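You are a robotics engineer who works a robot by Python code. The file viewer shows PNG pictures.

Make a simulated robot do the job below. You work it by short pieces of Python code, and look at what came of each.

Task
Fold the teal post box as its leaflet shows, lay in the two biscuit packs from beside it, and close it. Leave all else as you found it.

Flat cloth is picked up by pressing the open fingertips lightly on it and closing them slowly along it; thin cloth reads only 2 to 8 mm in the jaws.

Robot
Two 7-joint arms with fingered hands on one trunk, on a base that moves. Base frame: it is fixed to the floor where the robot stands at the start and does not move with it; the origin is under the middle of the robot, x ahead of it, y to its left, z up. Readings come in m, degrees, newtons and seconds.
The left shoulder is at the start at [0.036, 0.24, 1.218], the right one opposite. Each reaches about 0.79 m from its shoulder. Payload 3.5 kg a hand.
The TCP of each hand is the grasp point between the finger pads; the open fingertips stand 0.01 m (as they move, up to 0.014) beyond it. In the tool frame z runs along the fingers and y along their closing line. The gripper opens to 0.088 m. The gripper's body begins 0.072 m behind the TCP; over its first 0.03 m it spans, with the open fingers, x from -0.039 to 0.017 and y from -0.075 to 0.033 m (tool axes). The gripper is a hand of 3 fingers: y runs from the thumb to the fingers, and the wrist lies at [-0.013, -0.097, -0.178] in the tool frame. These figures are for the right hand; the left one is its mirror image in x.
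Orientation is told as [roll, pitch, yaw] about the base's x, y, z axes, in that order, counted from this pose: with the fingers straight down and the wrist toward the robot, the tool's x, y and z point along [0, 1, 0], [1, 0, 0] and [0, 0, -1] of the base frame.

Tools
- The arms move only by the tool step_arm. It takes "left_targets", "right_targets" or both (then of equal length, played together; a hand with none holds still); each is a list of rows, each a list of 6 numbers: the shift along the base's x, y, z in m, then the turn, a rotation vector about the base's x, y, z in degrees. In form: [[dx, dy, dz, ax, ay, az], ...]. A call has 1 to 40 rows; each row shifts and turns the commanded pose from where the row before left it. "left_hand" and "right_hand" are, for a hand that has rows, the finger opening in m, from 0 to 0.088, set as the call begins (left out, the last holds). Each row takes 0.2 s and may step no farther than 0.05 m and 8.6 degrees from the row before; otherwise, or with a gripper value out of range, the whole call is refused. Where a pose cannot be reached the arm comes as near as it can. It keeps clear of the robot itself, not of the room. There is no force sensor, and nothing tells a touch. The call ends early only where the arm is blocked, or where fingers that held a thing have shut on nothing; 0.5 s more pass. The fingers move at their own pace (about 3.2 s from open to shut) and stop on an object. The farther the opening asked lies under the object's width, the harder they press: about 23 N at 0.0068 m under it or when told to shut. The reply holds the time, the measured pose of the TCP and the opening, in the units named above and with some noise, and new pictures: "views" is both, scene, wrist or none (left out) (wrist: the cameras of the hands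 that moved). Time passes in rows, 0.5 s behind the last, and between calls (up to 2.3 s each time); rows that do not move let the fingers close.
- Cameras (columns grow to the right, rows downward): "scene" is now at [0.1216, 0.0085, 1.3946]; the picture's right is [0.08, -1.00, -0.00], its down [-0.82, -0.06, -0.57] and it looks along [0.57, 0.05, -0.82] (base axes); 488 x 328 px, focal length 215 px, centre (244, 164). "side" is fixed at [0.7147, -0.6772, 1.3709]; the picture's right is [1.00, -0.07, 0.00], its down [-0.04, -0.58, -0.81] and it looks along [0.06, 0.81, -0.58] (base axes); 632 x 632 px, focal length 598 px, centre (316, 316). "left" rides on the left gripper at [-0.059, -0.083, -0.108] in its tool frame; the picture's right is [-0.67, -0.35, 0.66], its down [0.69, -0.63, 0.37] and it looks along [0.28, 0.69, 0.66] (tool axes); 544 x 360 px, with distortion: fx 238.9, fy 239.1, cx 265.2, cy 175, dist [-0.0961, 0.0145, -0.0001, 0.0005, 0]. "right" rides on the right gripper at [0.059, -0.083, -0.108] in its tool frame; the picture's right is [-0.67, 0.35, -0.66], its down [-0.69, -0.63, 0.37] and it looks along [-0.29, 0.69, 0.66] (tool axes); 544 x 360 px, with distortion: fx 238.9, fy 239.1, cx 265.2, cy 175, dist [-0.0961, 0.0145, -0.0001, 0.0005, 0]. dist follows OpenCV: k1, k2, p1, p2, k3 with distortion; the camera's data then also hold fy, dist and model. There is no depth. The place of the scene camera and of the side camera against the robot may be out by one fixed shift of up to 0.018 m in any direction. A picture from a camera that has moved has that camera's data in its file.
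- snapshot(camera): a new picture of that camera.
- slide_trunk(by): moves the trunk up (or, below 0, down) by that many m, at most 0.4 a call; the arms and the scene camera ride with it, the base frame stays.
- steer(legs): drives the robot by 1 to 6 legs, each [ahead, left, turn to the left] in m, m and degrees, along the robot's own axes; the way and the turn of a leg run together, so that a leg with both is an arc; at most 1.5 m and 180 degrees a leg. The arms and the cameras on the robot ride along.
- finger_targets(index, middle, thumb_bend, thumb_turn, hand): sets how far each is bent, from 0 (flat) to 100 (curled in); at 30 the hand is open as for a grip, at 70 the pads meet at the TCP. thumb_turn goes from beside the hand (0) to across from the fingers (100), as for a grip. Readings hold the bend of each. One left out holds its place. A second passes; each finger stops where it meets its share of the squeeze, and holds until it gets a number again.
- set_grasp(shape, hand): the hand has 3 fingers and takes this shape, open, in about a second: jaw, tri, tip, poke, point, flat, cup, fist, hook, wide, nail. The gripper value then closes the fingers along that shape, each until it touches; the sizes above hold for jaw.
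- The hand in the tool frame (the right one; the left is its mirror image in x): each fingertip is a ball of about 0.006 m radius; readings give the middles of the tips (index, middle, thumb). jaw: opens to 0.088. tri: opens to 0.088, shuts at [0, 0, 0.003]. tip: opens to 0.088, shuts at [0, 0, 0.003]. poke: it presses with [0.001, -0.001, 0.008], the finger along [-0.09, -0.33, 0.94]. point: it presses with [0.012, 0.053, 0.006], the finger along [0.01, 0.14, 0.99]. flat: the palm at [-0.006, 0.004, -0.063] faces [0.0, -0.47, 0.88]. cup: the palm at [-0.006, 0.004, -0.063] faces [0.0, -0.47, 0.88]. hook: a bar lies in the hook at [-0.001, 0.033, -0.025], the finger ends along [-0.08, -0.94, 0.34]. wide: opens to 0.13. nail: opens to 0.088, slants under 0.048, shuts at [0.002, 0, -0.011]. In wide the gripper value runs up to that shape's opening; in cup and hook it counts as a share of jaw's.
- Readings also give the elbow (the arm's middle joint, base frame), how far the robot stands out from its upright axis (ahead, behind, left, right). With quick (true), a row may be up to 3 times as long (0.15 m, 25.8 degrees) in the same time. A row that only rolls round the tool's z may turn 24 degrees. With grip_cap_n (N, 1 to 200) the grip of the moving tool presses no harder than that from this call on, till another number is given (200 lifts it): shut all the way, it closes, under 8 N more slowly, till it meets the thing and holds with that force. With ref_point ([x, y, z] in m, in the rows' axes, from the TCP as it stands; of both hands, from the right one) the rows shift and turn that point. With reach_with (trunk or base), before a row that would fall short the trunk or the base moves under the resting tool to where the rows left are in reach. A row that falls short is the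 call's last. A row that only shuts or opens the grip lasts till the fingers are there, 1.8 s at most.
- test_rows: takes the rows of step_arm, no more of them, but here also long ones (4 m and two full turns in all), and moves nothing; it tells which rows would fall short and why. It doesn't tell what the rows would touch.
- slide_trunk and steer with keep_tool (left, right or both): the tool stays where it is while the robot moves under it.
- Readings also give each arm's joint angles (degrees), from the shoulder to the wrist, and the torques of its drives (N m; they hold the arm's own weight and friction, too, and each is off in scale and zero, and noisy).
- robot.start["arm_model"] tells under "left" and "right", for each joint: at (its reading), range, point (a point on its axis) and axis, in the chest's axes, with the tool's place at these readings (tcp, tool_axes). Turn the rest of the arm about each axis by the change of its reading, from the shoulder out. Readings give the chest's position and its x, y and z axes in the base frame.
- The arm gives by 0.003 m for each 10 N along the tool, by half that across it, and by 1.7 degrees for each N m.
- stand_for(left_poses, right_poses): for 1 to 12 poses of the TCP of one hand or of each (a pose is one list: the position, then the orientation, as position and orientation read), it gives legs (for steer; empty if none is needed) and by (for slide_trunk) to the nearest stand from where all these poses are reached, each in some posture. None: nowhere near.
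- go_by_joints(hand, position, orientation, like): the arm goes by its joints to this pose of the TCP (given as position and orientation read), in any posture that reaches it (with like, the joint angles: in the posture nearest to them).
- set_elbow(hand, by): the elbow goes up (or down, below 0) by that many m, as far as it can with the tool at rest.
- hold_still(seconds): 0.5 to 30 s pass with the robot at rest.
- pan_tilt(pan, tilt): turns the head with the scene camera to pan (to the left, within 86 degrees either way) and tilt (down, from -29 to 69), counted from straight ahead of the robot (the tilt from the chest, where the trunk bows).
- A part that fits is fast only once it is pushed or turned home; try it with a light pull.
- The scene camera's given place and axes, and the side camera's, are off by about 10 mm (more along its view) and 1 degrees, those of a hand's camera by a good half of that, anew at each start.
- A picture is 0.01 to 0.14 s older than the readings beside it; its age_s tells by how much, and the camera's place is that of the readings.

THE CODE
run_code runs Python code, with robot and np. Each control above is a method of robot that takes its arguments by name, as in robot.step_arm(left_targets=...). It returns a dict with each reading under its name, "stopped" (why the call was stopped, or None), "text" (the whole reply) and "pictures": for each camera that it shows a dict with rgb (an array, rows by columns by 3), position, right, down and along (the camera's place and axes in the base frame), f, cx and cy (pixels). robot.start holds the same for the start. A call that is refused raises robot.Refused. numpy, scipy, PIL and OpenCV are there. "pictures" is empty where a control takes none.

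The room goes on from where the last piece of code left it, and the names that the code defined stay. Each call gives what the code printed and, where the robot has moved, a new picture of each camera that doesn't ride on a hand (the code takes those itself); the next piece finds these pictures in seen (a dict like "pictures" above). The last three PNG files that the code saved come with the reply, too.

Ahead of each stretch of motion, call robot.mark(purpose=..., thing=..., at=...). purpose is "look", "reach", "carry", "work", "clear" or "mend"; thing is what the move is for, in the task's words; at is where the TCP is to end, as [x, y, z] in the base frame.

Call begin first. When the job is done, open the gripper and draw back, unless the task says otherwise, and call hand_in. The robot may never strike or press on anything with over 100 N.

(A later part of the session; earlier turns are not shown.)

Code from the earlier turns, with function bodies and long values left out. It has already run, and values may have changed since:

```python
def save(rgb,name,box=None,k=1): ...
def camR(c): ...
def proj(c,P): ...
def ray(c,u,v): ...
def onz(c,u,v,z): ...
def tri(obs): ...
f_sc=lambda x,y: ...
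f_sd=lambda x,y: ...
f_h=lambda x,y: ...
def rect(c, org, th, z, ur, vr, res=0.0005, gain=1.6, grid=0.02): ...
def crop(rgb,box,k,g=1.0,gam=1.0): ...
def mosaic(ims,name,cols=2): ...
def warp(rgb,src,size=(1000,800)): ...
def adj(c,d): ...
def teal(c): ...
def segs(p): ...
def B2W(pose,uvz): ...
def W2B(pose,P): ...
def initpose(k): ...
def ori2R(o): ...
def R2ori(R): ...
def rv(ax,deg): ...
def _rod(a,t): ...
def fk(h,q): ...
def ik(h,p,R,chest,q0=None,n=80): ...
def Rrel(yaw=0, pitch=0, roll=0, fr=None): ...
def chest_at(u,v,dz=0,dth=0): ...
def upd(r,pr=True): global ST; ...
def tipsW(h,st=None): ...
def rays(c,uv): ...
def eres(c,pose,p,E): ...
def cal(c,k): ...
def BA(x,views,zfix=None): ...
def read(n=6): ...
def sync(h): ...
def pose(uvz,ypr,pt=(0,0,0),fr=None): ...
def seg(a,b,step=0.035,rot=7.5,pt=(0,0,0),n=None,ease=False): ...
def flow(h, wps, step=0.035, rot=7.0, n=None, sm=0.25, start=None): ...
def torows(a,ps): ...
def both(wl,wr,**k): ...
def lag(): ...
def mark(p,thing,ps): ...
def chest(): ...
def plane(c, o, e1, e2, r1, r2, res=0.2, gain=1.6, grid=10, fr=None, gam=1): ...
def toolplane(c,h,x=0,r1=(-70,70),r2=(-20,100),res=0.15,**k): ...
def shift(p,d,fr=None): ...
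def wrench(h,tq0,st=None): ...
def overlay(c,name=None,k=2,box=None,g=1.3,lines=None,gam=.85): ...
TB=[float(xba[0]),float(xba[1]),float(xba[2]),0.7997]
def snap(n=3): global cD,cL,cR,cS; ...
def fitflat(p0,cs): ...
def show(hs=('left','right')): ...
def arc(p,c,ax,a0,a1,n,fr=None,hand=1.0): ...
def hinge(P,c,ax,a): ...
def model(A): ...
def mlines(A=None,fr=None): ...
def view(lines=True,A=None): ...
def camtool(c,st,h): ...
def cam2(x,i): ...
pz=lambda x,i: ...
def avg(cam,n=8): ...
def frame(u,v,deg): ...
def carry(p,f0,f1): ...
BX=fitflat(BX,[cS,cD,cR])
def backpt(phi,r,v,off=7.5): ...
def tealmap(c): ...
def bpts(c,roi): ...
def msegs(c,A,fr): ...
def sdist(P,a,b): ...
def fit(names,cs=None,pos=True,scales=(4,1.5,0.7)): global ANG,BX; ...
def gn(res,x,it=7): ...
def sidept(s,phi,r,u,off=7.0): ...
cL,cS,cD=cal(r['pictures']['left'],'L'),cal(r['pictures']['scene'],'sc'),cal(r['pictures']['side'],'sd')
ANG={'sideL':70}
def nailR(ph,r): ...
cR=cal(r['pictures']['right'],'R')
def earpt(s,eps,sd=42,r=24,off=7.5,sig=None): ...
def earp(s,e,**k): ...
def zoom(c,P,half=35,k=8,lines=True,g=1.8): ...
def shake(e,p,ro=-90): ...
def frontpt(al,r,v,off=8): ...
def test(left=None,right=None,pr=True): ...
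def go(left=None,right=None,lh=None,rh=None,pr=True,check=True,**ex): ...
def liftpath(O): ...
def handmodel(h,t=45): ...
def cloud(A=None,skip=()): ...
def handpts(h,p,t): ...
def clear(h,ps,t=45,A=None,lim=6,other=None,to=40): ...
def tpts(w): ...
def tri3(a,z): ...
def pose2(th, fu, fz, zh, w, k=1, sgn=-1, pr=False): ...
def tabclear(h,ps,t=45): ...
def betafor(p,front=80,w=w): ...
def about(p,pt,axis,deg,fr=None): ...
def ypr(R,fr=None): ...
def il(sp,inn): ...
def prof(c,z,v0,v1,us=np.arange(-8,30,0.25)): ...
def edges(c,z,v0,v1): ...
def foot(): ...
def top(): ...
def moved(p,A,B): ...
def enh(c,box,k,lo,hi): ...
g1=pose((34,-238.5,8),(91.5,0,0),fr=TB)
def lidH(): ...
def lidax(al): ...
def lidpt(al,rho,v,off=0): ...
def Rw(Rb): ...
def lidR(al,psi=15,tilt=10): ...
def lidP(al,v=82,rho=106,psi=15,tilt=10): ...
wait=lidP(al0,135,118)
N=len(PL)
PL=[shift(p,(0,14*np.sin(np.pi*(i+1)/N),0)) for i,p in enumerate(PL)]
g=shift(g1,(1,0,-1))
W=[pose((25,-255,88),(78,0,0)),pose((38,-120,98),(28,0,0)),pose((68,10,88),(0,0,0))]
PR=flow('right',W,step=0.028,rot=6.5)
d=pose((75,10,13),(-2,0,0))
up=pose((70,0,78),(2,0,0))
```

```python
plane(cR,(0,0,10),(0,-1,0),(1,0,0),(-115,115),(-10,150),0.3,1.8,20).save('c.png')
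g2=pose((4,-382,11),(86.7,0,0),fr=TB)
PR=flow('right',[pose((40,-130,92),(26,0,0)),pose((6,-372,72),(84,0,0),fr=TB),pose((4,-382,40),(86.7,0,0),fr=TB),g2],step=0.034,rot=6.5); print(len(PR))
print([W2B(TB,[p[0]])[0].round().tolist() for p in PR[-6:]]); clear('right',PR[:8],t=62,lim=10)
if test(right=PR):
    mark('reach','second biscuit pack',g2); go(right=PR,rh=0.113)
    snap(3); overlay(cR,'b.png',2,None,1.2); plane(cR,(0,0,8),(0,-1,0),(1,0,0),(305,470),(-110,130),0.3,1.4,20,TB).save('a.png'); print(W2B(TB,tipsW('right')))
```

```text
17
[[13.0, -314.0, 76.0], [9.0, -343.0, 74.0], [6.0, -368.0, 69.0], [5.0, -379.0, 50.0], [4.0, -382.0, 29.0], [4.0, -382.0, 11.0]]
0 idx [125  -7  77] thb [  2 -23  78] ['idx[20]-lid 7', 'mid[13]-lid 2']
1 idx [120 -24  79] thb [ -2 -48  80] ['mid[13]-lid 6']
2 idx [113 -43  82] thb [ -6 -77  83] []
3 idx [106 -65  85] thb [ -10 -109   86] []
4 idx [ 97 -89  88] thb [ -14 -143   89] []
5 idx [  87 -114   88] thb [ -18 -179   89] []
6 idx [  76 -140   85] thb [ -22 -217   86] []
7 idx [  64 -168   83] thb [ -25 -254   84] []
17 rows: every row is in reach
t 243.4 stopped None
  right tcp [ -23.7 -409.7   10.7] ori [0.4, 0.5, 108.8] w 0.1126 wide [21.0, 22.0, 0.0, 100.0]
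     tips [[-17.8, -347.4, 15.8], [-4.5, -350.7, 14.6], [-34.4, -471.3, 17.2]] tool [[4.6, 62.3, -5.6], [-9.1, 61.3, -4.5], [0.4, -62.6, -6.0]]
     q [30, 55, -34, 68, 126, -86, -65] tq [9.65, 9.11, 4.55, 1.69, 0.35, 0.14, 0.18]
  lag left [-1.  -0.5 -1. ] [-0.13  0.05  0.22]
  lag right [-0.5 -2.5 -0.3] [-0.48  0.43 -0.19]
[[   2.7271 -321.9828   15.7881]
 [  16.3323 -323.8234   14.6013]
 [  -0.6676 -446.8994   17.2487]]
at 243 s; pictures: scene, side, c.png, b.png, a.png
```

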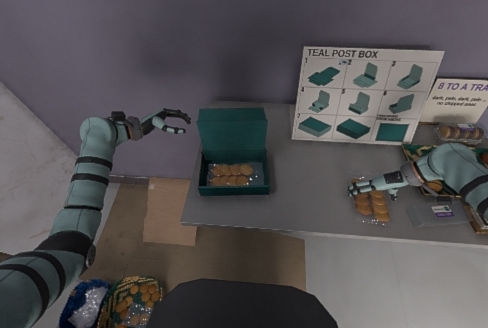

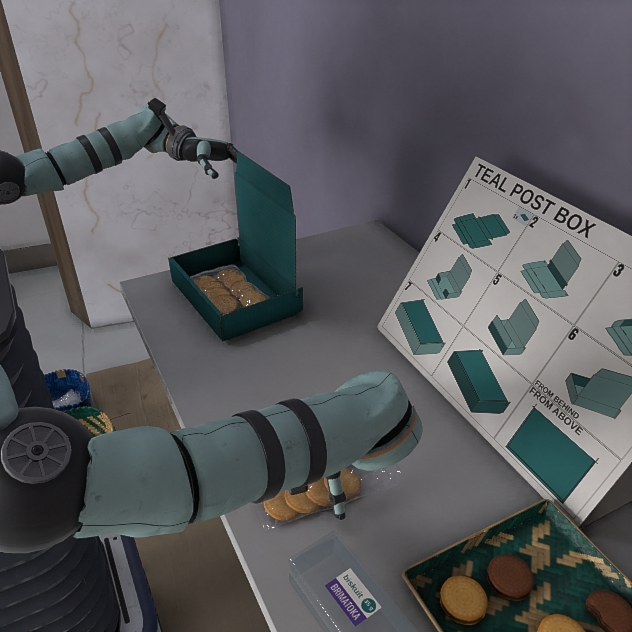

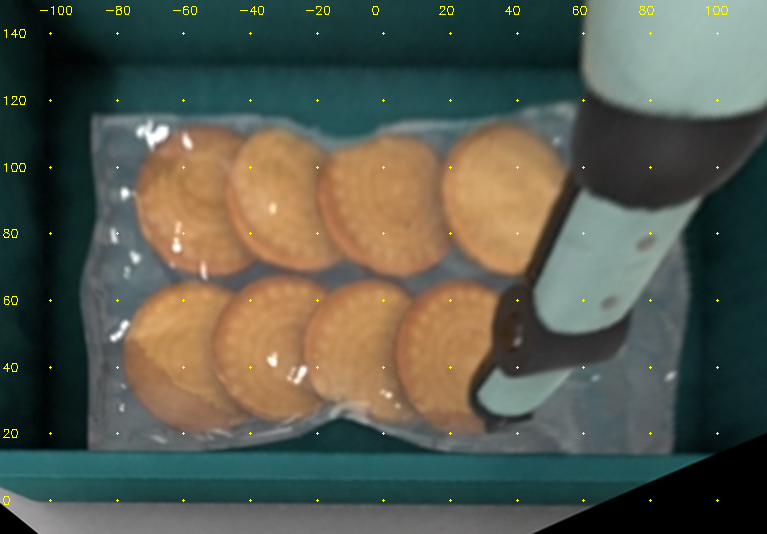

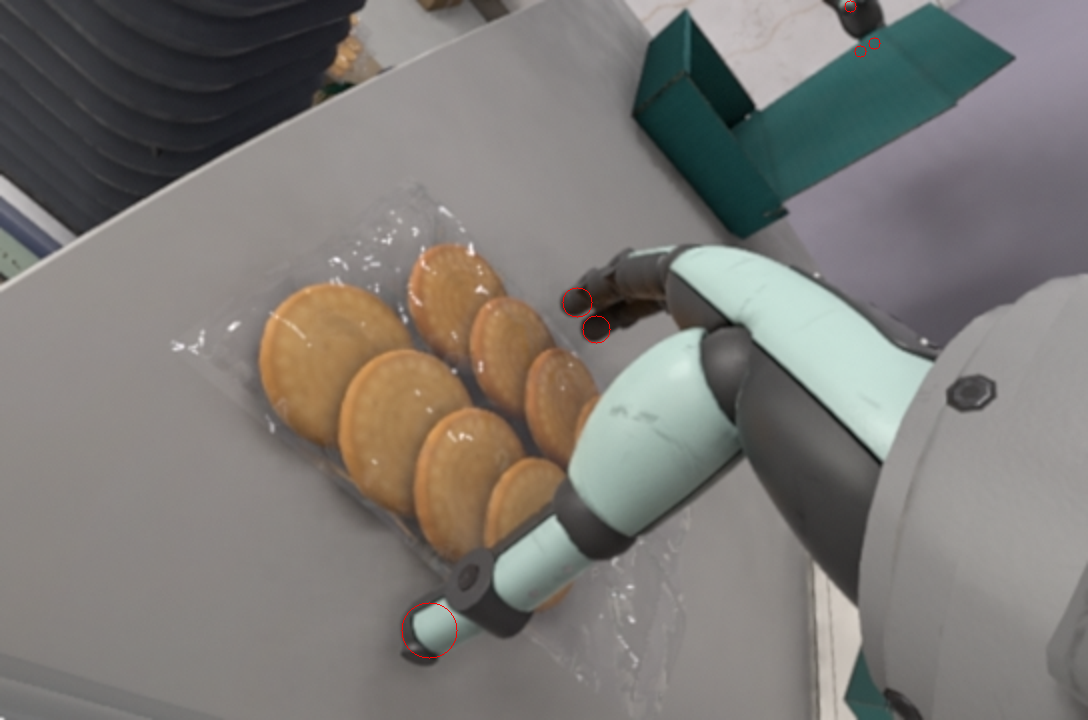

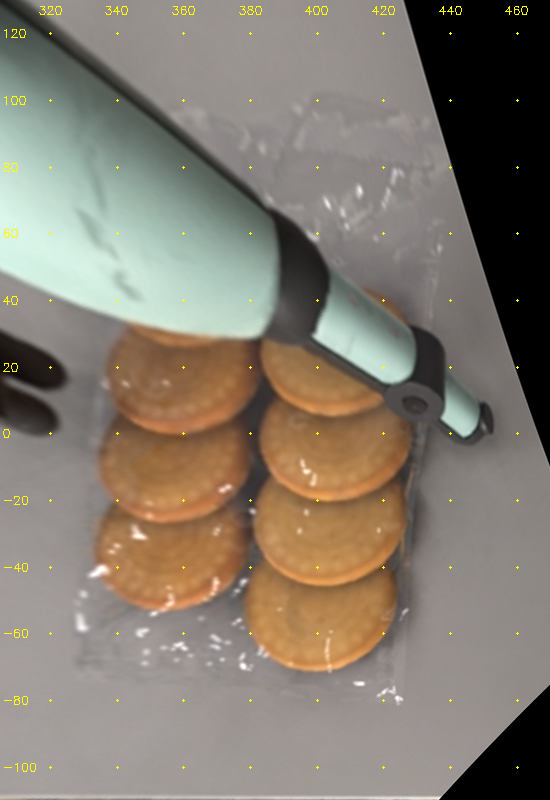

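```python
g=shift(g2,(-1,1,-4))
mark('carry','second biscuit pack',pose((76,8,27),(0,0,0)))
go(right=[g]*8+flow('right',[shift(g,(0,3,38))],n=6,start=g),rh=0.075,grip_cap_n=9)
snap(2); overlay(cR,'b.png',2,None,1.2); overlay(cD,'a.png',3,(200,330,450,560),1.4)
```

```text
t 246.7 stopped None
  right tcp [ -25.8 -405.4   43.6] ori [0.4, 0.5, 108.8] w 0.0535 wide [48.0, 39.0, 47.0, 100.0]
     tips [[-25.7, -374.8, 40.5], [-9.7, -367.7, 39.7], [-31.5, -435.3, 40.9]] tool [[4.9, 30.3, 2.9], [-9.7, 39.9, 3.5], [0.6, -30.3, 3.0]]
     q [30, 60, -33, 75, 128, -86, -59] tq [9.13, 10.23, 5.29, 1.75, 0.46, 0.19, 0.21]
  lag left [-1.  -0.5 -1. ] [-0.13  0.05  0.22]
  lag right [-1.7 -2.4 -1.4] [-0.48  0.43 -0.19]
at 247 s; pictures: scene, side, b.png, a.png
```

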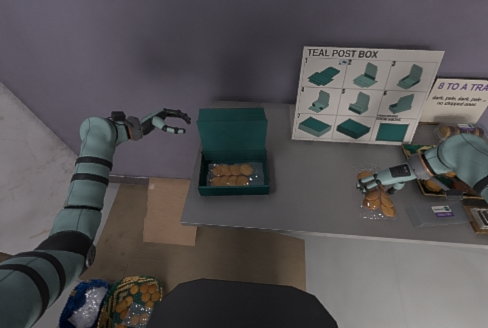

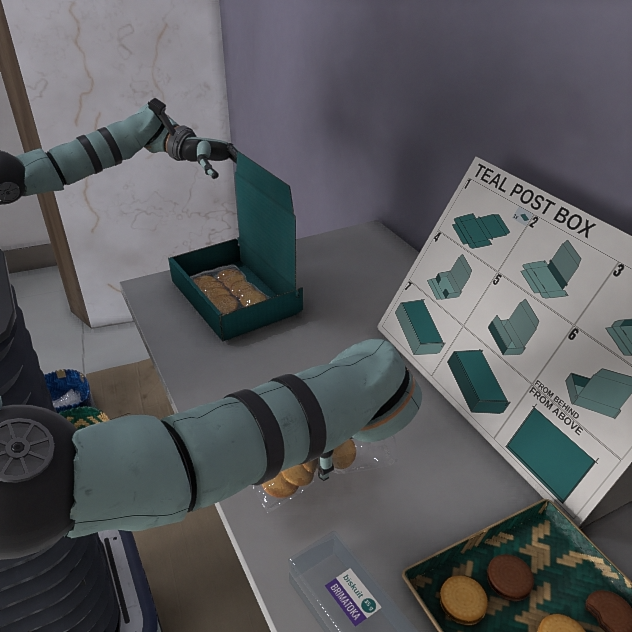

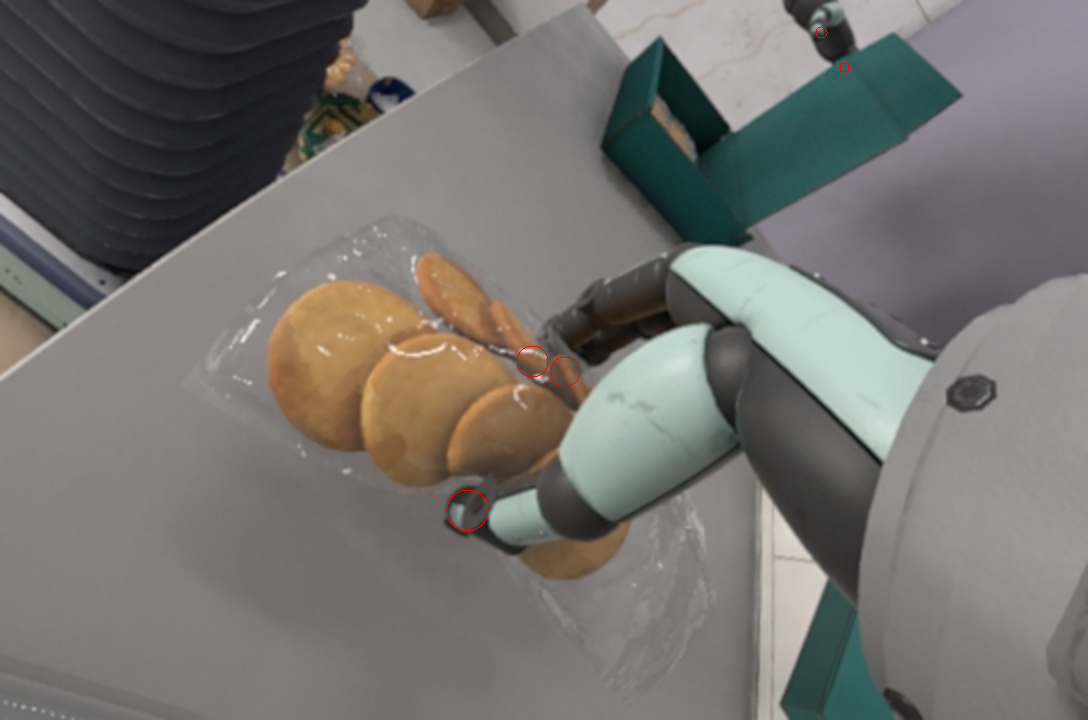

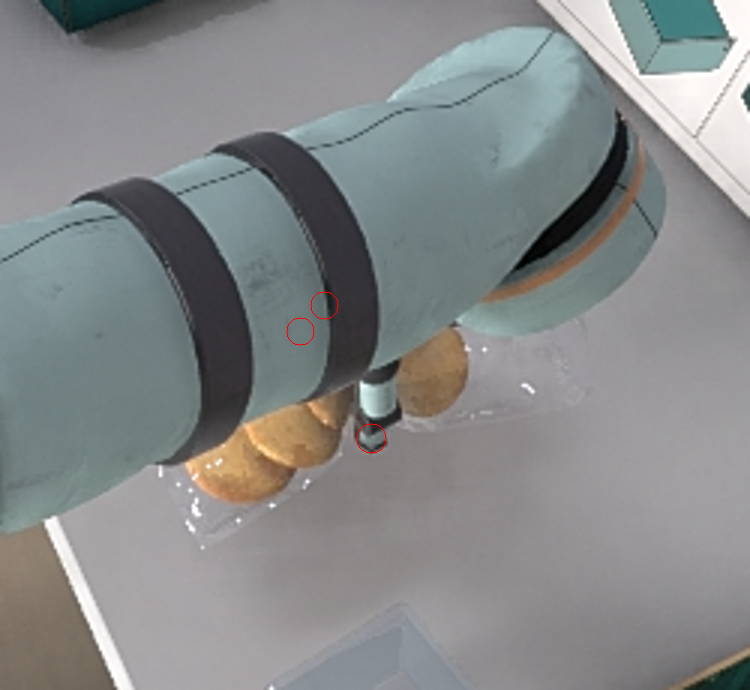

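```python
W=[pose((-15,-365,86),(74,0,0)),pose((38,-120,98),(27,0,0)),pose((70,9,86),(-1,0,0))]
PR=flow('right',W,step=0.03,rot=6.5); print(len(PR))
go(right=PR)
snap(3); view(False)
mosaic([plane(c,(0,0,78),(0,-1,0),(1,0,0),(-130,130),(-10,150),0.35,1.8,20) for c in (cL,cR,cD,cS)],'a.png')
```

```text
18
t 250.9 stopped None
  right tcp [67.6  9.1 85. ] ori [0.2, 0.7, 27.3] w 0.0537 wide [48.0, 39.0, 47.0, 99.0]
     tips [[97.9, 13.4, 81.7], [107.3, -1.3, 81.0], [38.5, 10.3, 81.8]] tool [[4.9, 30.3, 2.9], [-9.7, 39.9, 3.5], [0.7, -29.1, 3.6]]
     q [50, 6, -51, 83, 41, -102, 91] tq [11.92, -1.65, 3.66, 3.36, -0.21, 0.02, 0.17]
  lag left [ 0.1  0.9 -2.2] [-0.13  0.05  0.22]
  lag right [-2.4 -0.2 -1. ] [ 0.14  0.71 -0.03]
at 251 s; pictures: scene, side, b.png, c.png, a.png
```

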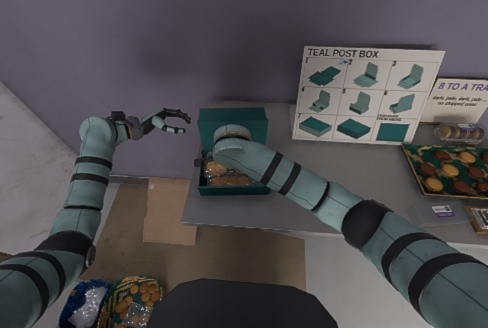

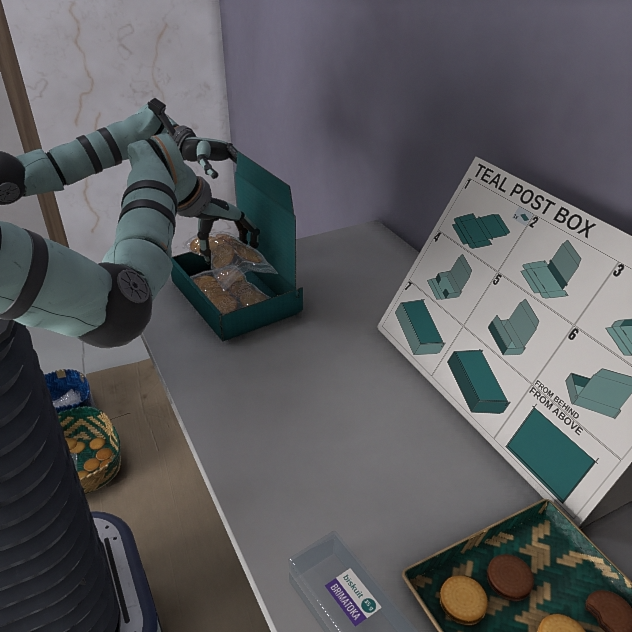

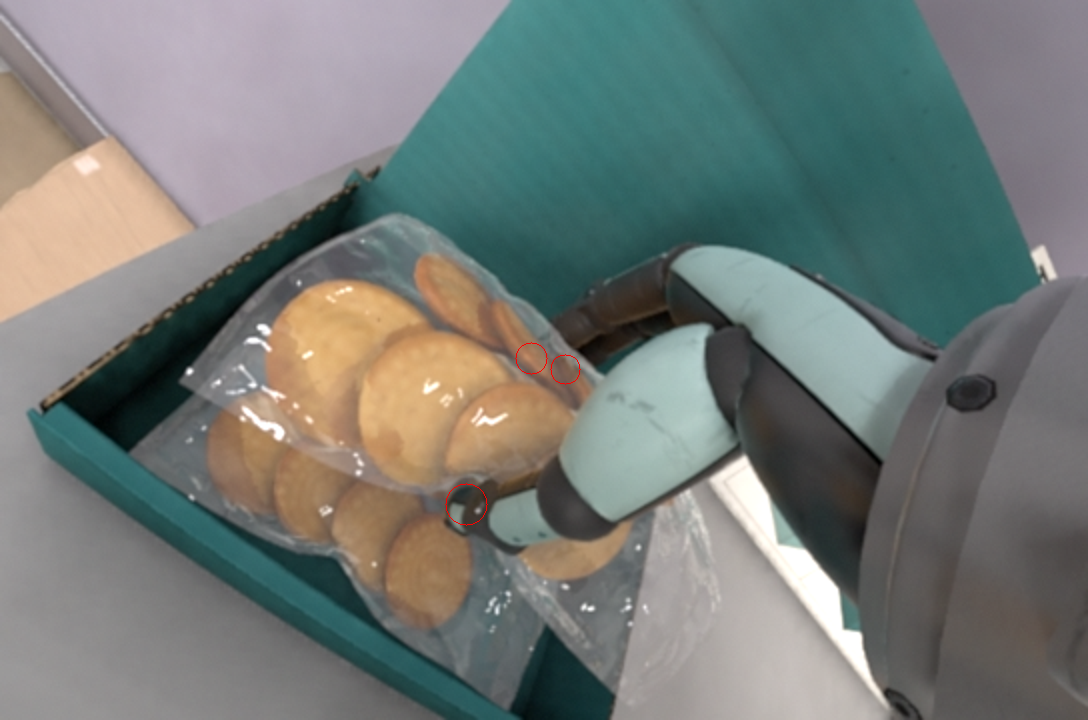

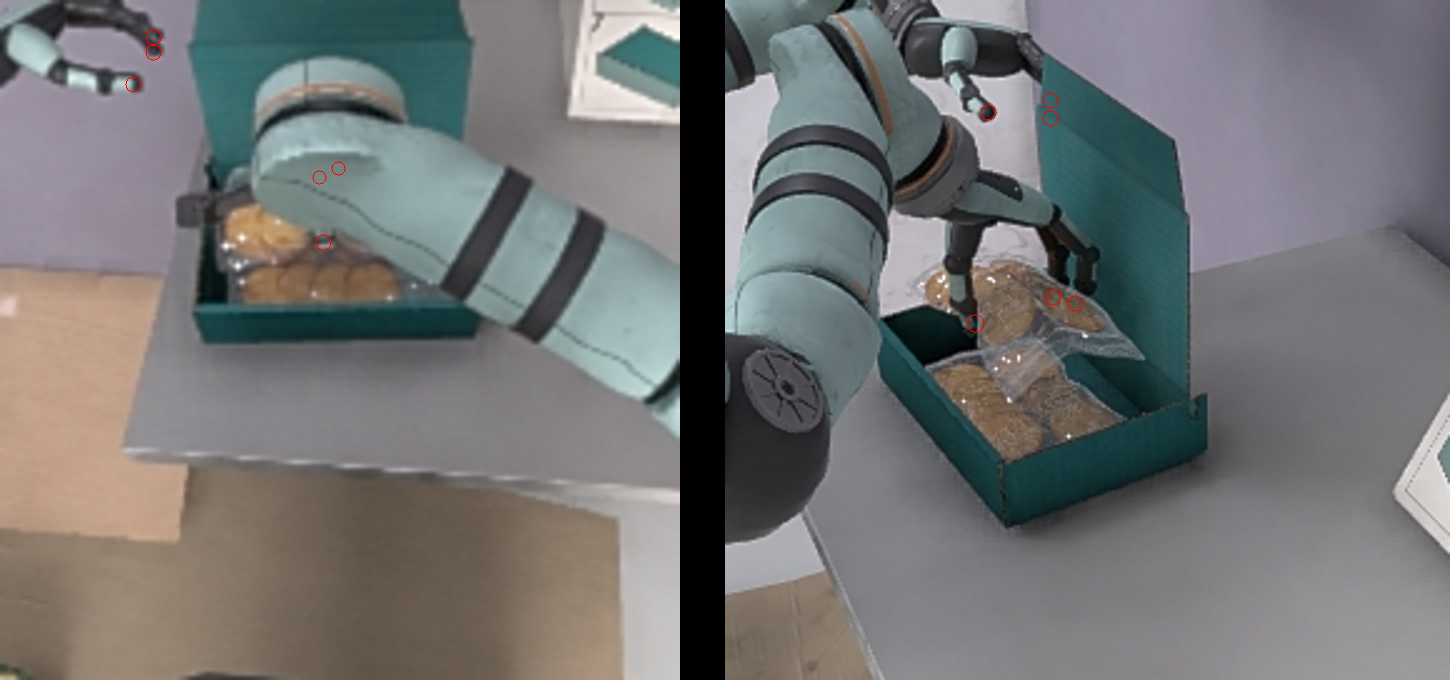

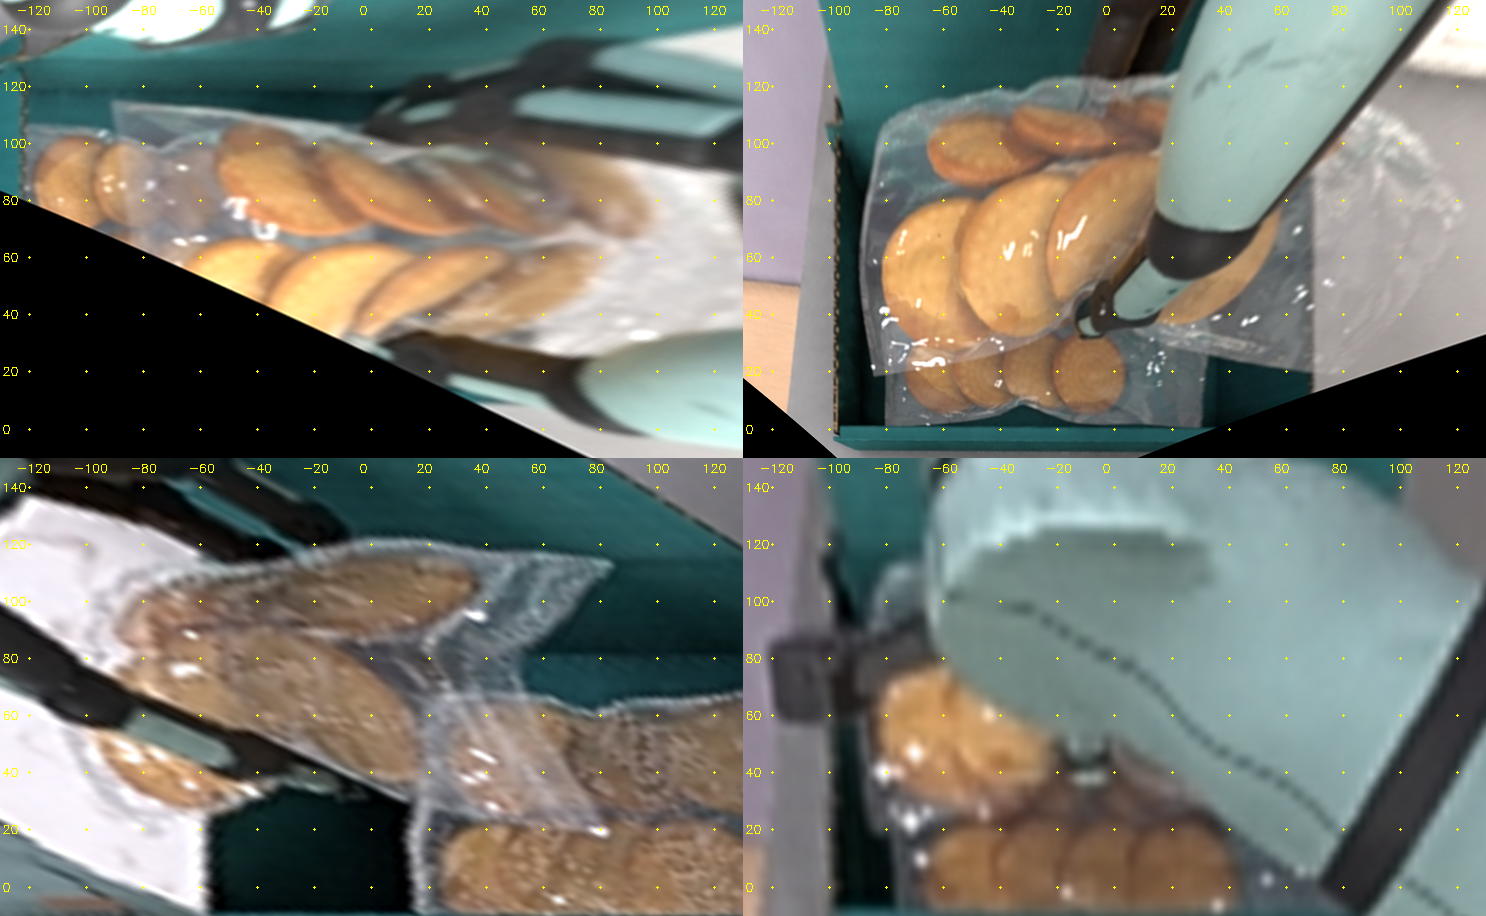

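```python
d=pose((78,7,28),(-0.5,0,0))
mark('carry','second biscuit pack',d); go(right=flow('right',[d],n=6))
up=pose((62,0,90),(3,4,0))
mark('clear','second biscuit pack',up)
go(right=[d]*5+flow('right',[shift(d,(-1,0,32)),up],n=7,start=d),rh=0.094)
snap(3); fit(['lid']); view(False)
plane(cR,(0,0,24),(0,-1,0),(1,0,0),(-115,115),(-10,150),0.3,1.8,20).save('a.png')
```

```text
t 253.5 stopped None
  right tcp [76.4  4.6 26.2] ori [0.1, 0.5, 27.5] w 0.054 wide [48.0, 39.0, 47.0, 100.0]
     tips [[106.7, 9.0, 23.0], [116.1, -5.7, 22.3], [46.3, 4.9, 23.6]] tool [[4.9, 30.3, 2.9], [-9.7, 39.9, 3.5], [-0.1, -30.1, 2.9]]
     q [50, 5, -57, 73, 34, -87, 89] tq [11.09, -1.62, 3.46, 2.91, -0.32, 0.06, 0.11]
  lag left [ 0.1  0.8 -2.1] [-0.13  0.05  0.22]
  lag right [-1.3 -2.6 -1.8] [ 0.05  0.51 -0.33]
t 257.0 stopped None
  right tcp [59.9 -0.1 87.6] ori [0.5, -3.1, 31.2] w 0.0958 wide [30.0, 28.0, 38.0, 97.0]
     tips [[112.2, 7.9, 89.6], [114.0, -6.2, 88.8], [7.7, -3.2, 85.8]] tool [[5.3, 52.6, 0.9], [-8.8, 53.7, 1.6], [-0.5, -52.3, -1.0]]
     q [48, 10, -54, 90, 38, -98, 90] tq [11.54, -1.4, 4.03, 3.06, -0.17, 0.02, 0.11]
  lag left [-0.1  0.7 -2. ] [-0.13  0.05  0.22]
  lag right [-2.1 -0.3 -2.4] [ 0.35  0.97 -0.1 ]
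fit {'sideL': 89.6, 'back': 87.7, 'sideR': 91.3, 'earR': 89.0, 'earL': 88.0, 'lid': 0.9, 'front': 91.0, 'spine': 90.0} box [-12.6  23.1] 7.05 moved [ 3.3 -2.7  1. ] [320, 621, 164, 307]
at 257 s; pictures: scene, side, b.png, c.png, a.png
```

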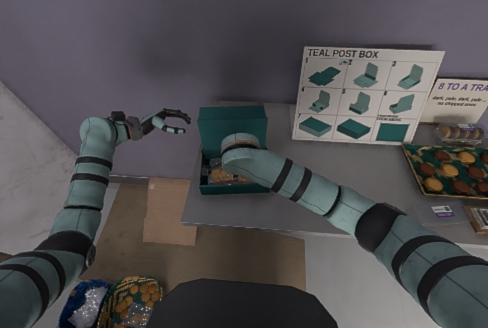

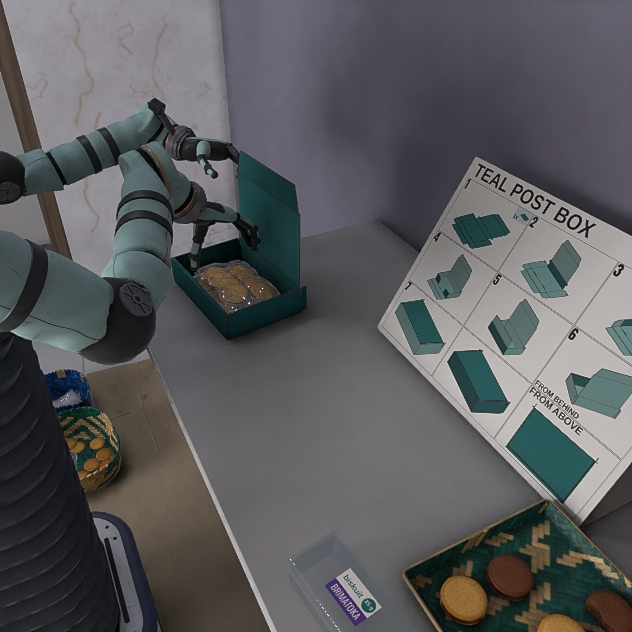

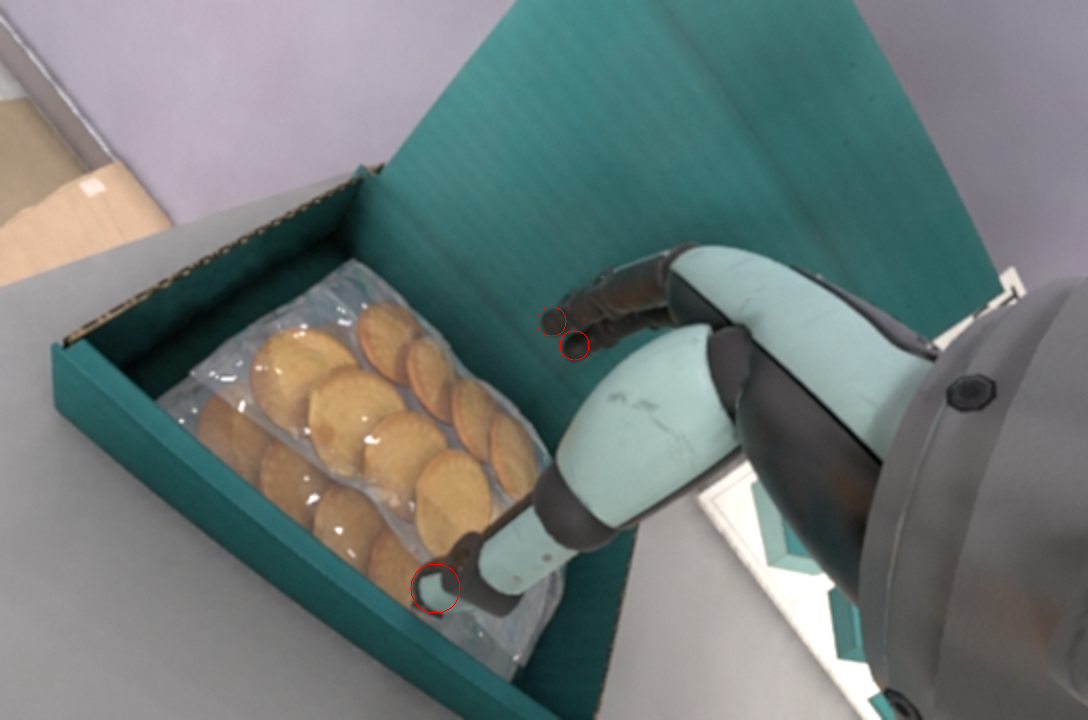

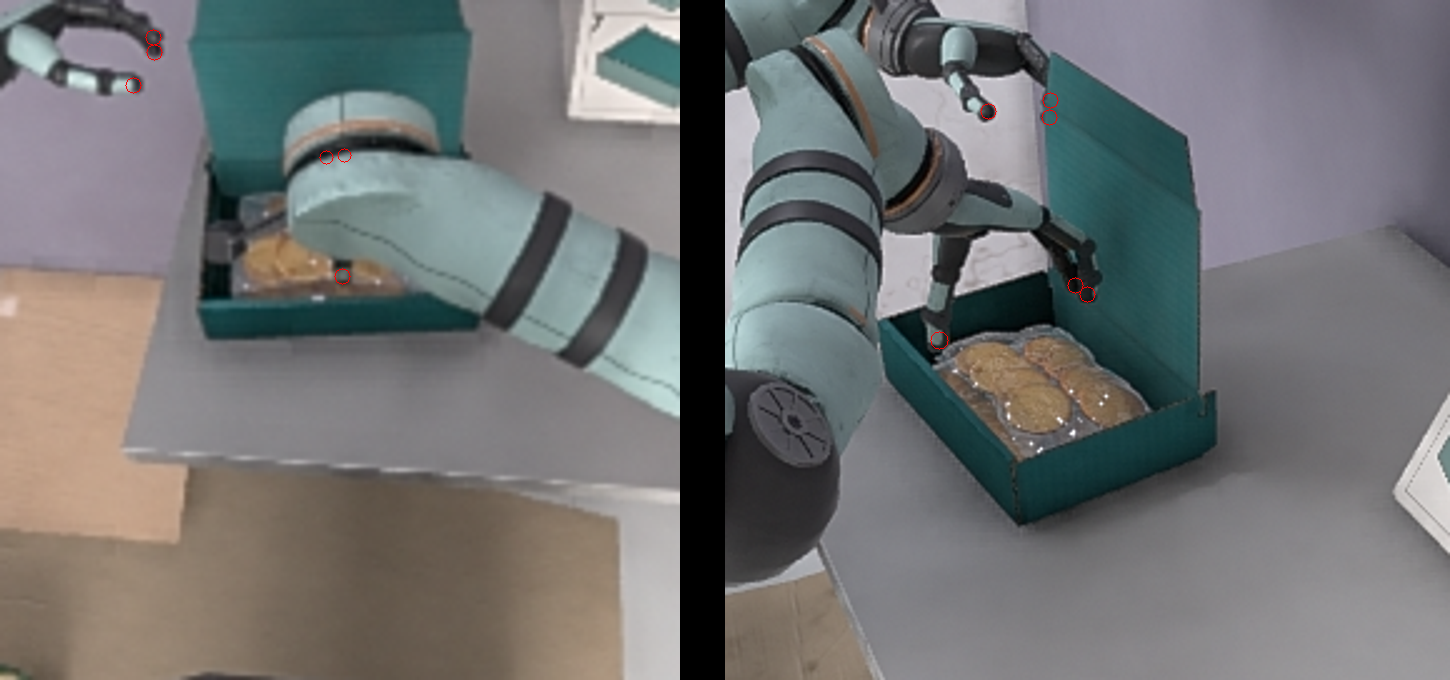

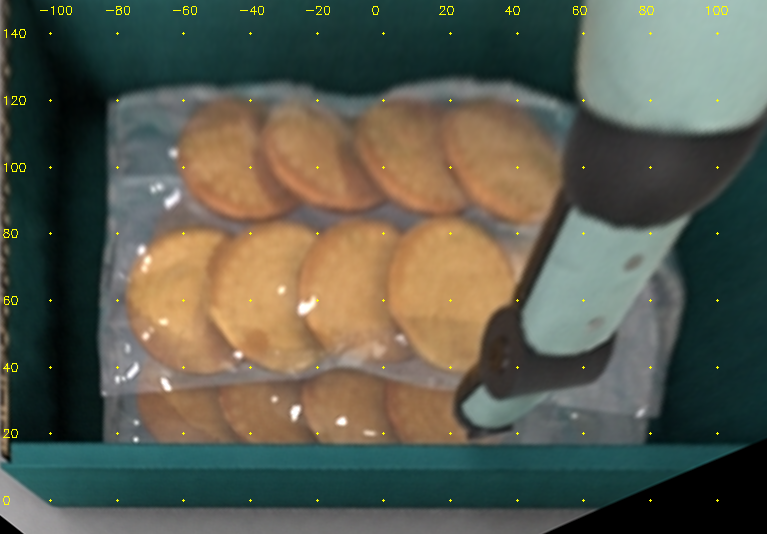

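```python
snap(6)
mosaic([plane(c,(0,0,10),(0,-1,0),(1,0,0),(-115,115),(-10,150),0.3,2.0,10) for c in (cR,cL)],'a.png')
overlay(cL,'b.png',5,(190,230,430,360),1.8,mlines()); overlay(cR,'c.png',2,None,1.8,mlines())
```

```text
at 257 s; pictures: a.png, b.png, c.png
```

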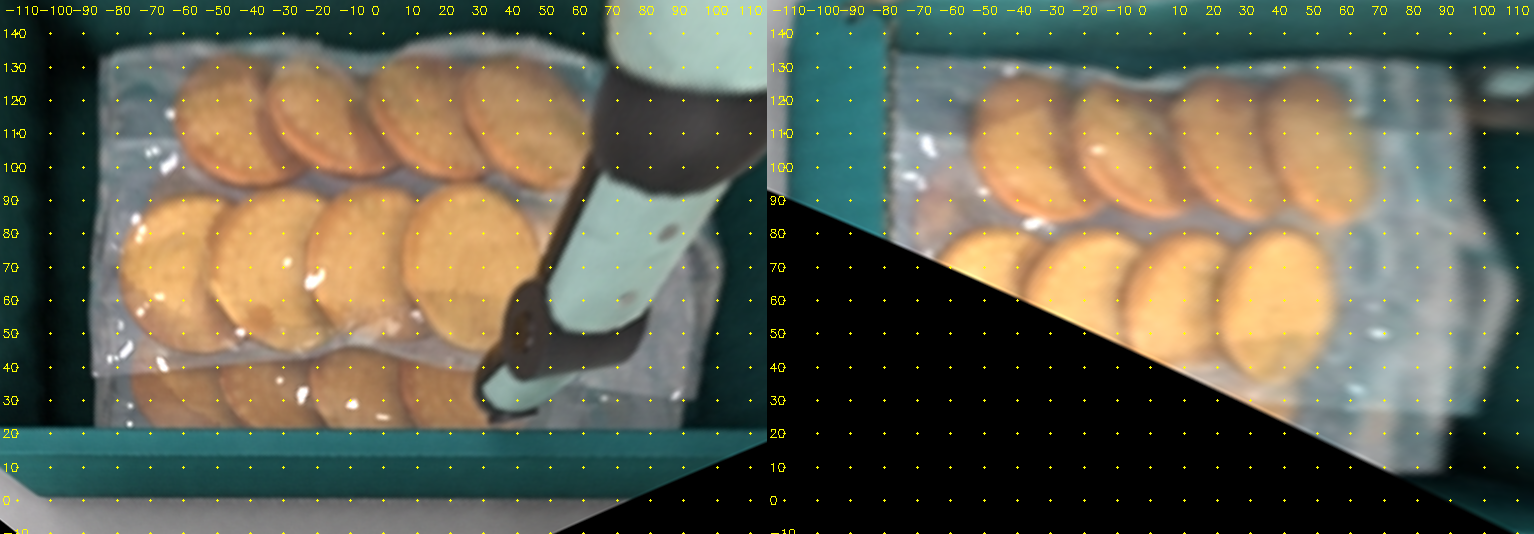

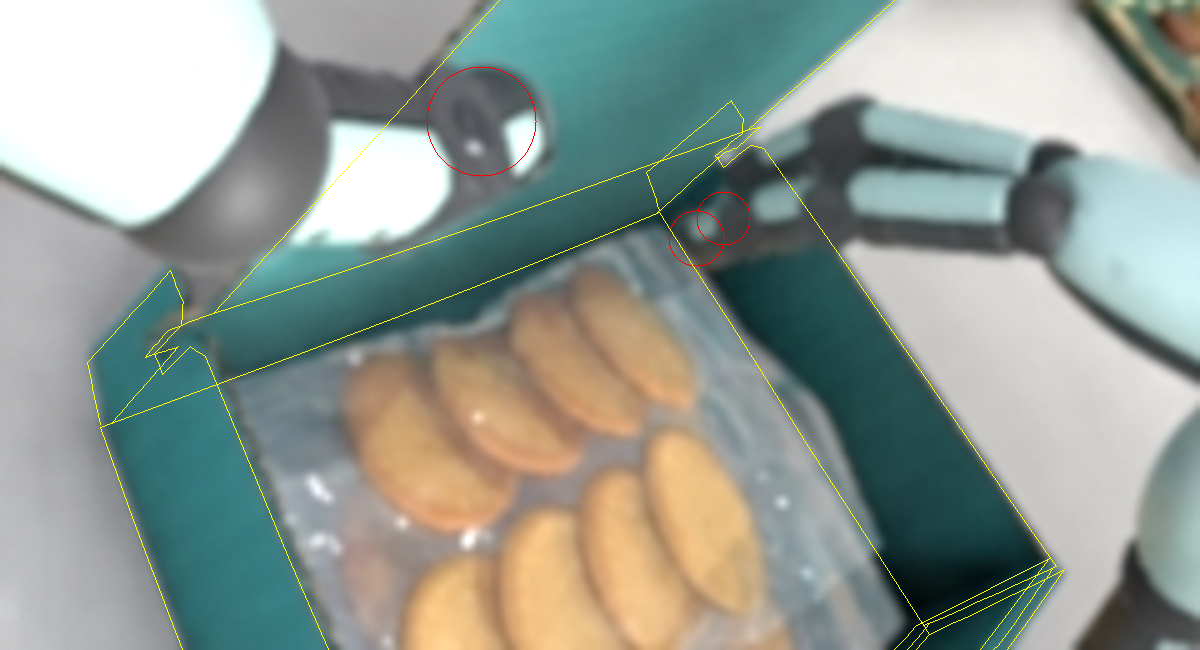

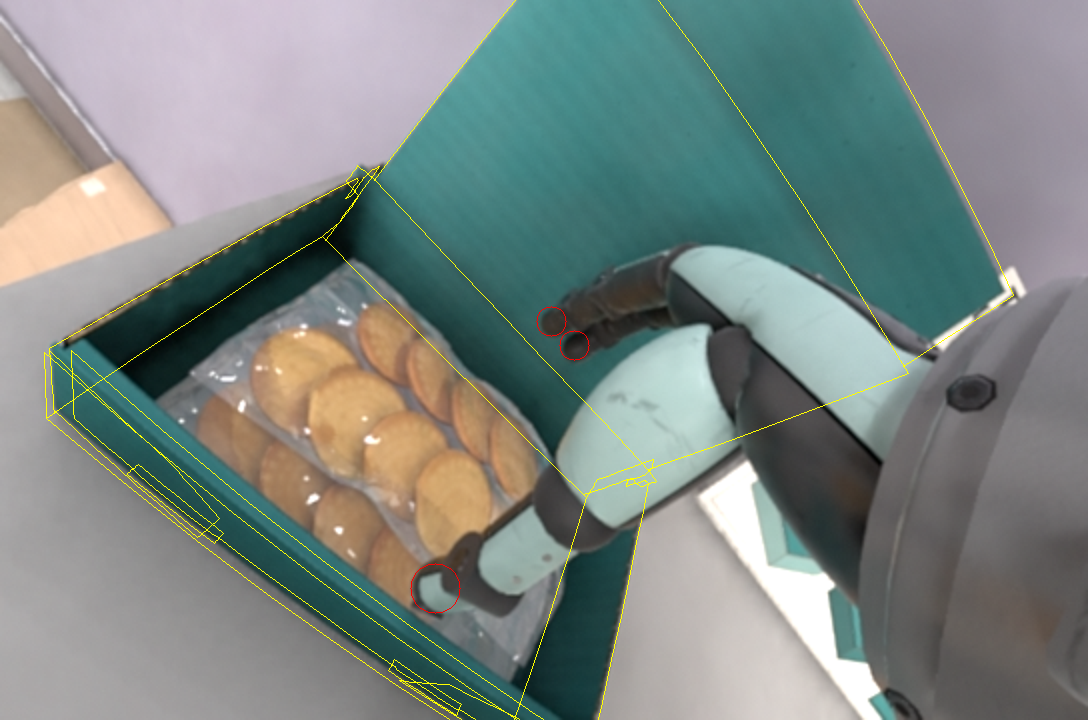

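```python
BX[:2]=B2W(BX,[(1.0,0,0)])[0][:2]
al0=180-ANG['back']-ANG['lid']; TR=(0,-36.3,2.5)
def flappt(al,tau,r,v,off=7.5):
    d,n=lidax(al-tau); return lidpt(al,129.7,v)+r*d+off*n
OB=(30,45,0)
def flapP(al,tau,r=27,v=60,o=None): return pose(tuple(flappt(al,tau,r,v)),o or OB,TR)
stand=pose((-62,20,150),(26,40,0),TR)
PR1=flow('right',[stand],rot=7); N=len(PR1)
PL1=flow('left',[lidP(al0)],n=N)
als=al0+(24-al0)*np.array([0.6*t+0.4*(3*t*t-2*t**3) for t in np.linspace(0,1,14)[1:]])
PL2=[lidP(a) for a in als]
st=shift(flapP(24,0),(0,0,4))
PR2=[stand]*9+flow('right',[st],n=6,start=stand); PL2+= [PL2[-1]]*2; als=list(als)+[24,24]
taus=np.linspace(0,106,11)[1:]; PR3=[flapP(24,t) for t in taus]
print(N,len(PL2),len(PR3)); test(PL1+PL2+[PL2[-1]]*10,PR1+PR2+PR3)
AA=[ANG]*N+[dict(ANG,lid=180-ANG['back']-a) for a in als]+[dict(ANG,lid=180-ANG['back']-24,tuck=t) for t in taus]
clear('right',PR1+PR2+PR3,t=[max(36,53-2.5*i) for i in range(len(AA))],A=AA,lim=12,other=PL1+PL2,to=10)
```

```text
8 15 10
33 rows: every row is in reach
0 idx [101  13 102] thb [-3  1 89] []
1 idx [ 86  19 115] thb [-11   2  96] []
2 idx [ 69  25 131] thb [-21   4 104] []
3 idx [ 51  31 147] thb [-31   7 114] []
4 idx [ 32  37 163] thb [-40  10 124] []
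5 idx [ 14  42 176] thb [-49  14 134] []
6 idx [ -2  46 188] thb [-56  17 143] []
7 idx [-14  49 196] thb [-62  20 151] []
8 idx [-14  49 196] thb [-62  20 151] []
9 idx [-14  49 196] thb [-62  20 151] []
10 idx [-14  49 196] thb [-62  20 151] []
11 idx [-14  49 196] thb [-62  20 151] []
12 idx [-14  49 196] thb [-62  20 151] []
13 idx [-14  49 196] thb [-62  20 151] []
14 idx [-14  49 196] thb [-62  20 151] []
15 idx [-14  49 196] thb [-62  20 151] []
16 idx [-14  49 196] thb [-62  20 151] []
17 idx [ -7  54 193] thb [-54  25 147] []
18 idx [  2  61 190] thb [-44  32 143] []
19 idx [ 13  70 186] thb [-32  40 138] []
20 idx [ 24  78 181] thb [-20  48 133] ['thb[20]-tuck 6']
21 idx [ 33  85 178] thb [-10  55 128] ['thb[20]-tuck 4']
22 idx [ 40  90 175] thb [ -2  60 125] ['thb[20]-tuck 4']
23 idx [ 38  90 167] thb [ -5  60 116] ['thb[20]-tuck 1']
24 idx [ 35  90 162] thb [ -7  60 112] ['idx-OTHERidx 21', 'thb[20]-tuck 1']
25 idx [ 34  90 157] thb [ -8  60 107] ['idx-OTHERidx 17', 'mid-OTHERidx 22', 'thb[20]-tuck 1']
26 idx [ 34  90 152] thb [ -8  60 101] ['idx-OTHERidx 12', 'mid-OTHERidx 18', 'thb[20]-tuck 1']
27 idx [ 35  90 147] thb [-7 60 96] ['idx-OTHERidx 7', 'mid-OTHERidx 14', 'thb[20]-tuck 1']
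28 idx [ 36  90 142] thb [-6 60 91] ['idx-OTHERidx 3', 'idx-OTHERmid 20', 'mid-OTHERidx 12', 'mid-OTHERmid 21', 'thb[20]-tuck 1']
29 idx [ 39  90 137] thb [-3 60 87] ['idx-OTHERidx -1', 'idx-OTHERmid 16', 'mid-OTHERidx 9', 'mid-OTHERmid 17', 'thb[20]-tuck 1']
30 idx [ 42  90 133] thb [ 0 60 83] ['idx-OTHERidx -3', 'idx-OTHERmid 11', 'mid-OTHERidx 8', 'mid-OTHERmid 12', 'thb[20]-tuck 1']
31 idx [ 46  90 130] thb [ 4 60 80] ['idx-OTHERidx -4', 'idx-OTHERmid 6', 'mid-OTHERidx 8', 'mid-OTHERmid 8', 'thb[20]-tuck 0']
32 idx [ 51  90 127] thb [ 9 60 77] ['idx-OTHERidx -2', 'idx-OTHERmid 2', 'mid-OTHERidx 10', 'mid-OTHERmid 6', 'thb[20]-tuck 0', 'thb-OTHERthb 24']
at 257 s; pictures: scene, side
```

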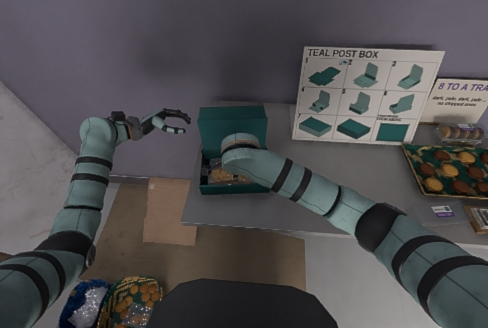

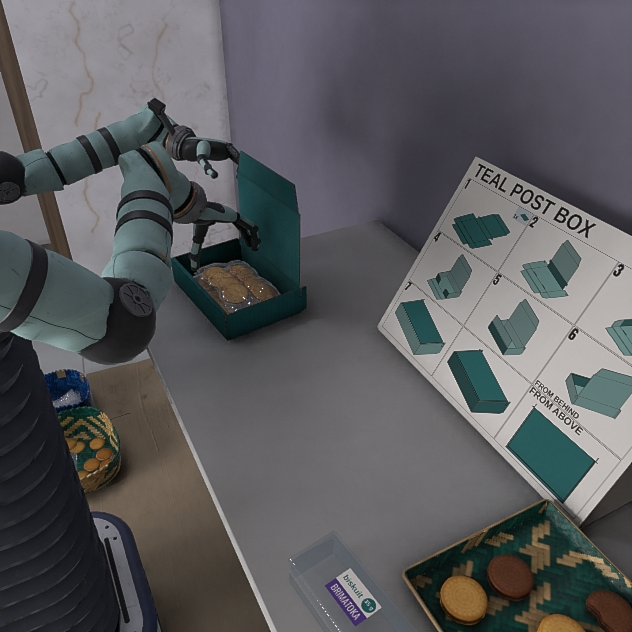

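```python
TR=(0,-46.3,1.5); OB=(18,45,18)
stand=pose((-64,20,150),(16,40,14),TR)
PR1=flow('right',[stand],rot=7); N=len(PR1)
PL1=flow('left',[lidP(al0)],n=N)
st=shift(flapP(24,0),(0,0,5))
PR2=[stand]*10+flow('right',[st],n=5,start=stand)
PR3=[flapP(24,t) for t in taus]
ex=[21,18,15]; PR4=[flapP(a,105,r) for a,r in zip(ex,(25,23,21))]; PL4=[lidP(a) for a in ex]
LL=PL1+PL2+[PL2[-1]]*10+PL4; RR=PR1+PR2+PR3+PR4; print(N); test(LL,RR)
AA=[ANG]*N+[dict(ANG,lid=180-ANG['back']-a) for a in als]+[dict(ANG,lid=180-ANG['back']-24,tuck=t) for t in taus]+[dict(ANG,lid=180-ANG['back']-a,tuck=105) for a in ex]
clear('right',RR,t=[max(46,53-2.5*i) for i in range(len(AA))],A=AA,lim=12,other=LL,to=10)
```

```text
7
35 rows: every row is in reach
0 idx [101  12 104] thb [-4  1 91] []
1 idx [ 85  15 121] thb [-13   4 100] []
2 idx [ 68  19 140] thb [-23   7 110] []
3 idx [ 49  23 160] thb [-34  11 122] []
4 idx [ 33  26 179] thb [-46  14 133] []
5 idx [ 19  29 195] thb [-56  18 142] []
6 idx [  7  31 208] thb [-63  20 150] []
7 idx [  7  31 208] thb [-63  20 150] []
8 idx [  7  31 208] thb [-63  20 150] []
9 idx [  7  31 208] thb [-63  20 150] []
10 idx [  7  31 208] thb [-63  20 150] []
11 idx [  7  31 208] thb [-63  20 150] []
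12 idx [  7  31 208] thb [-63  20 150] []
13 idx [  7  31 208] thb [-63  20 150] []
14 idx [  7  31 208] thb [-63  20 150] []
15 idx [  7  31 208] thb [-63  20 150] []
16 idx [  7  31 208] thb [-63  20 150] []
17 idx [ 17  37 204] thb [-53  27 146] []
18 idx [ 30  44 200] thb [-40  35 140] []
19 idx [ 44  53 195] thb [-25  45 134] ['thb[20]-tuck 9']
20 idx [ 57  60 191] thb [-11  54 129] ['thb[20]-tuck 4']
21 idx [ 66  66 188] thb [ -1  60 125] ['thb[20]-tuck 5']
22 idx [ 63  66 178] thb [ -4  60 116] ['thb[20]-tuck 0']
23 idx [ 61  66 174] thb [ -6  60 111] ['thb[20]-tuck -0']
24 idx [ 60  66 169] thb [ -7  60 106] ['thb[20]-tuck -0']
25 idx [ 60  66 164] thb [ -7  60 101] ['thb[20]-tuck -0']
26 idx [ 60  66 158] thb [-7 60 96] ['thb[20]-tuck -0']
27 idx [ 62  66 153] thb [-5 60 91] ['thb[20]-tuck -0']
28 idx [ 65  66 149] thb [-3 60 86] ['thb[20]-tuck -0']
29 idx [ 68  66 145] thb [ 1 60 82] ['thb[20]-tuck -0']
30 idx [ 72  66 142] thb [ 5 60 79] ['thb[20]-tuck -0']
31 idx [ 77  66 139] thb [ 9 60 76] ['thb[20]-tuck -0', 'thb-OTHERthb 23']
32 idx [ 75  66 135] thb [ 8 60 72] ['thb[20]-tuck -0', 'thb-OTHERthb 23']
33 idx [ 74  66 130] thb [ 7 60 67] ['thb[20]-tuck -0', 'thb[20]-front 11', 'thb[20]-inner 10', 'thb-OTHERthb 22']
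34 idx [ 73  66 125] thb [ 6 60 62] ['thb[15]-lid 11', 'thb[20]-tuck -0', 'thb[20]-earL 8', 'thb[20]-front 6', 'thb[20]-inner 5', 'thb-OTHERthb 22']
at 257 s; pictures: scene, side
```

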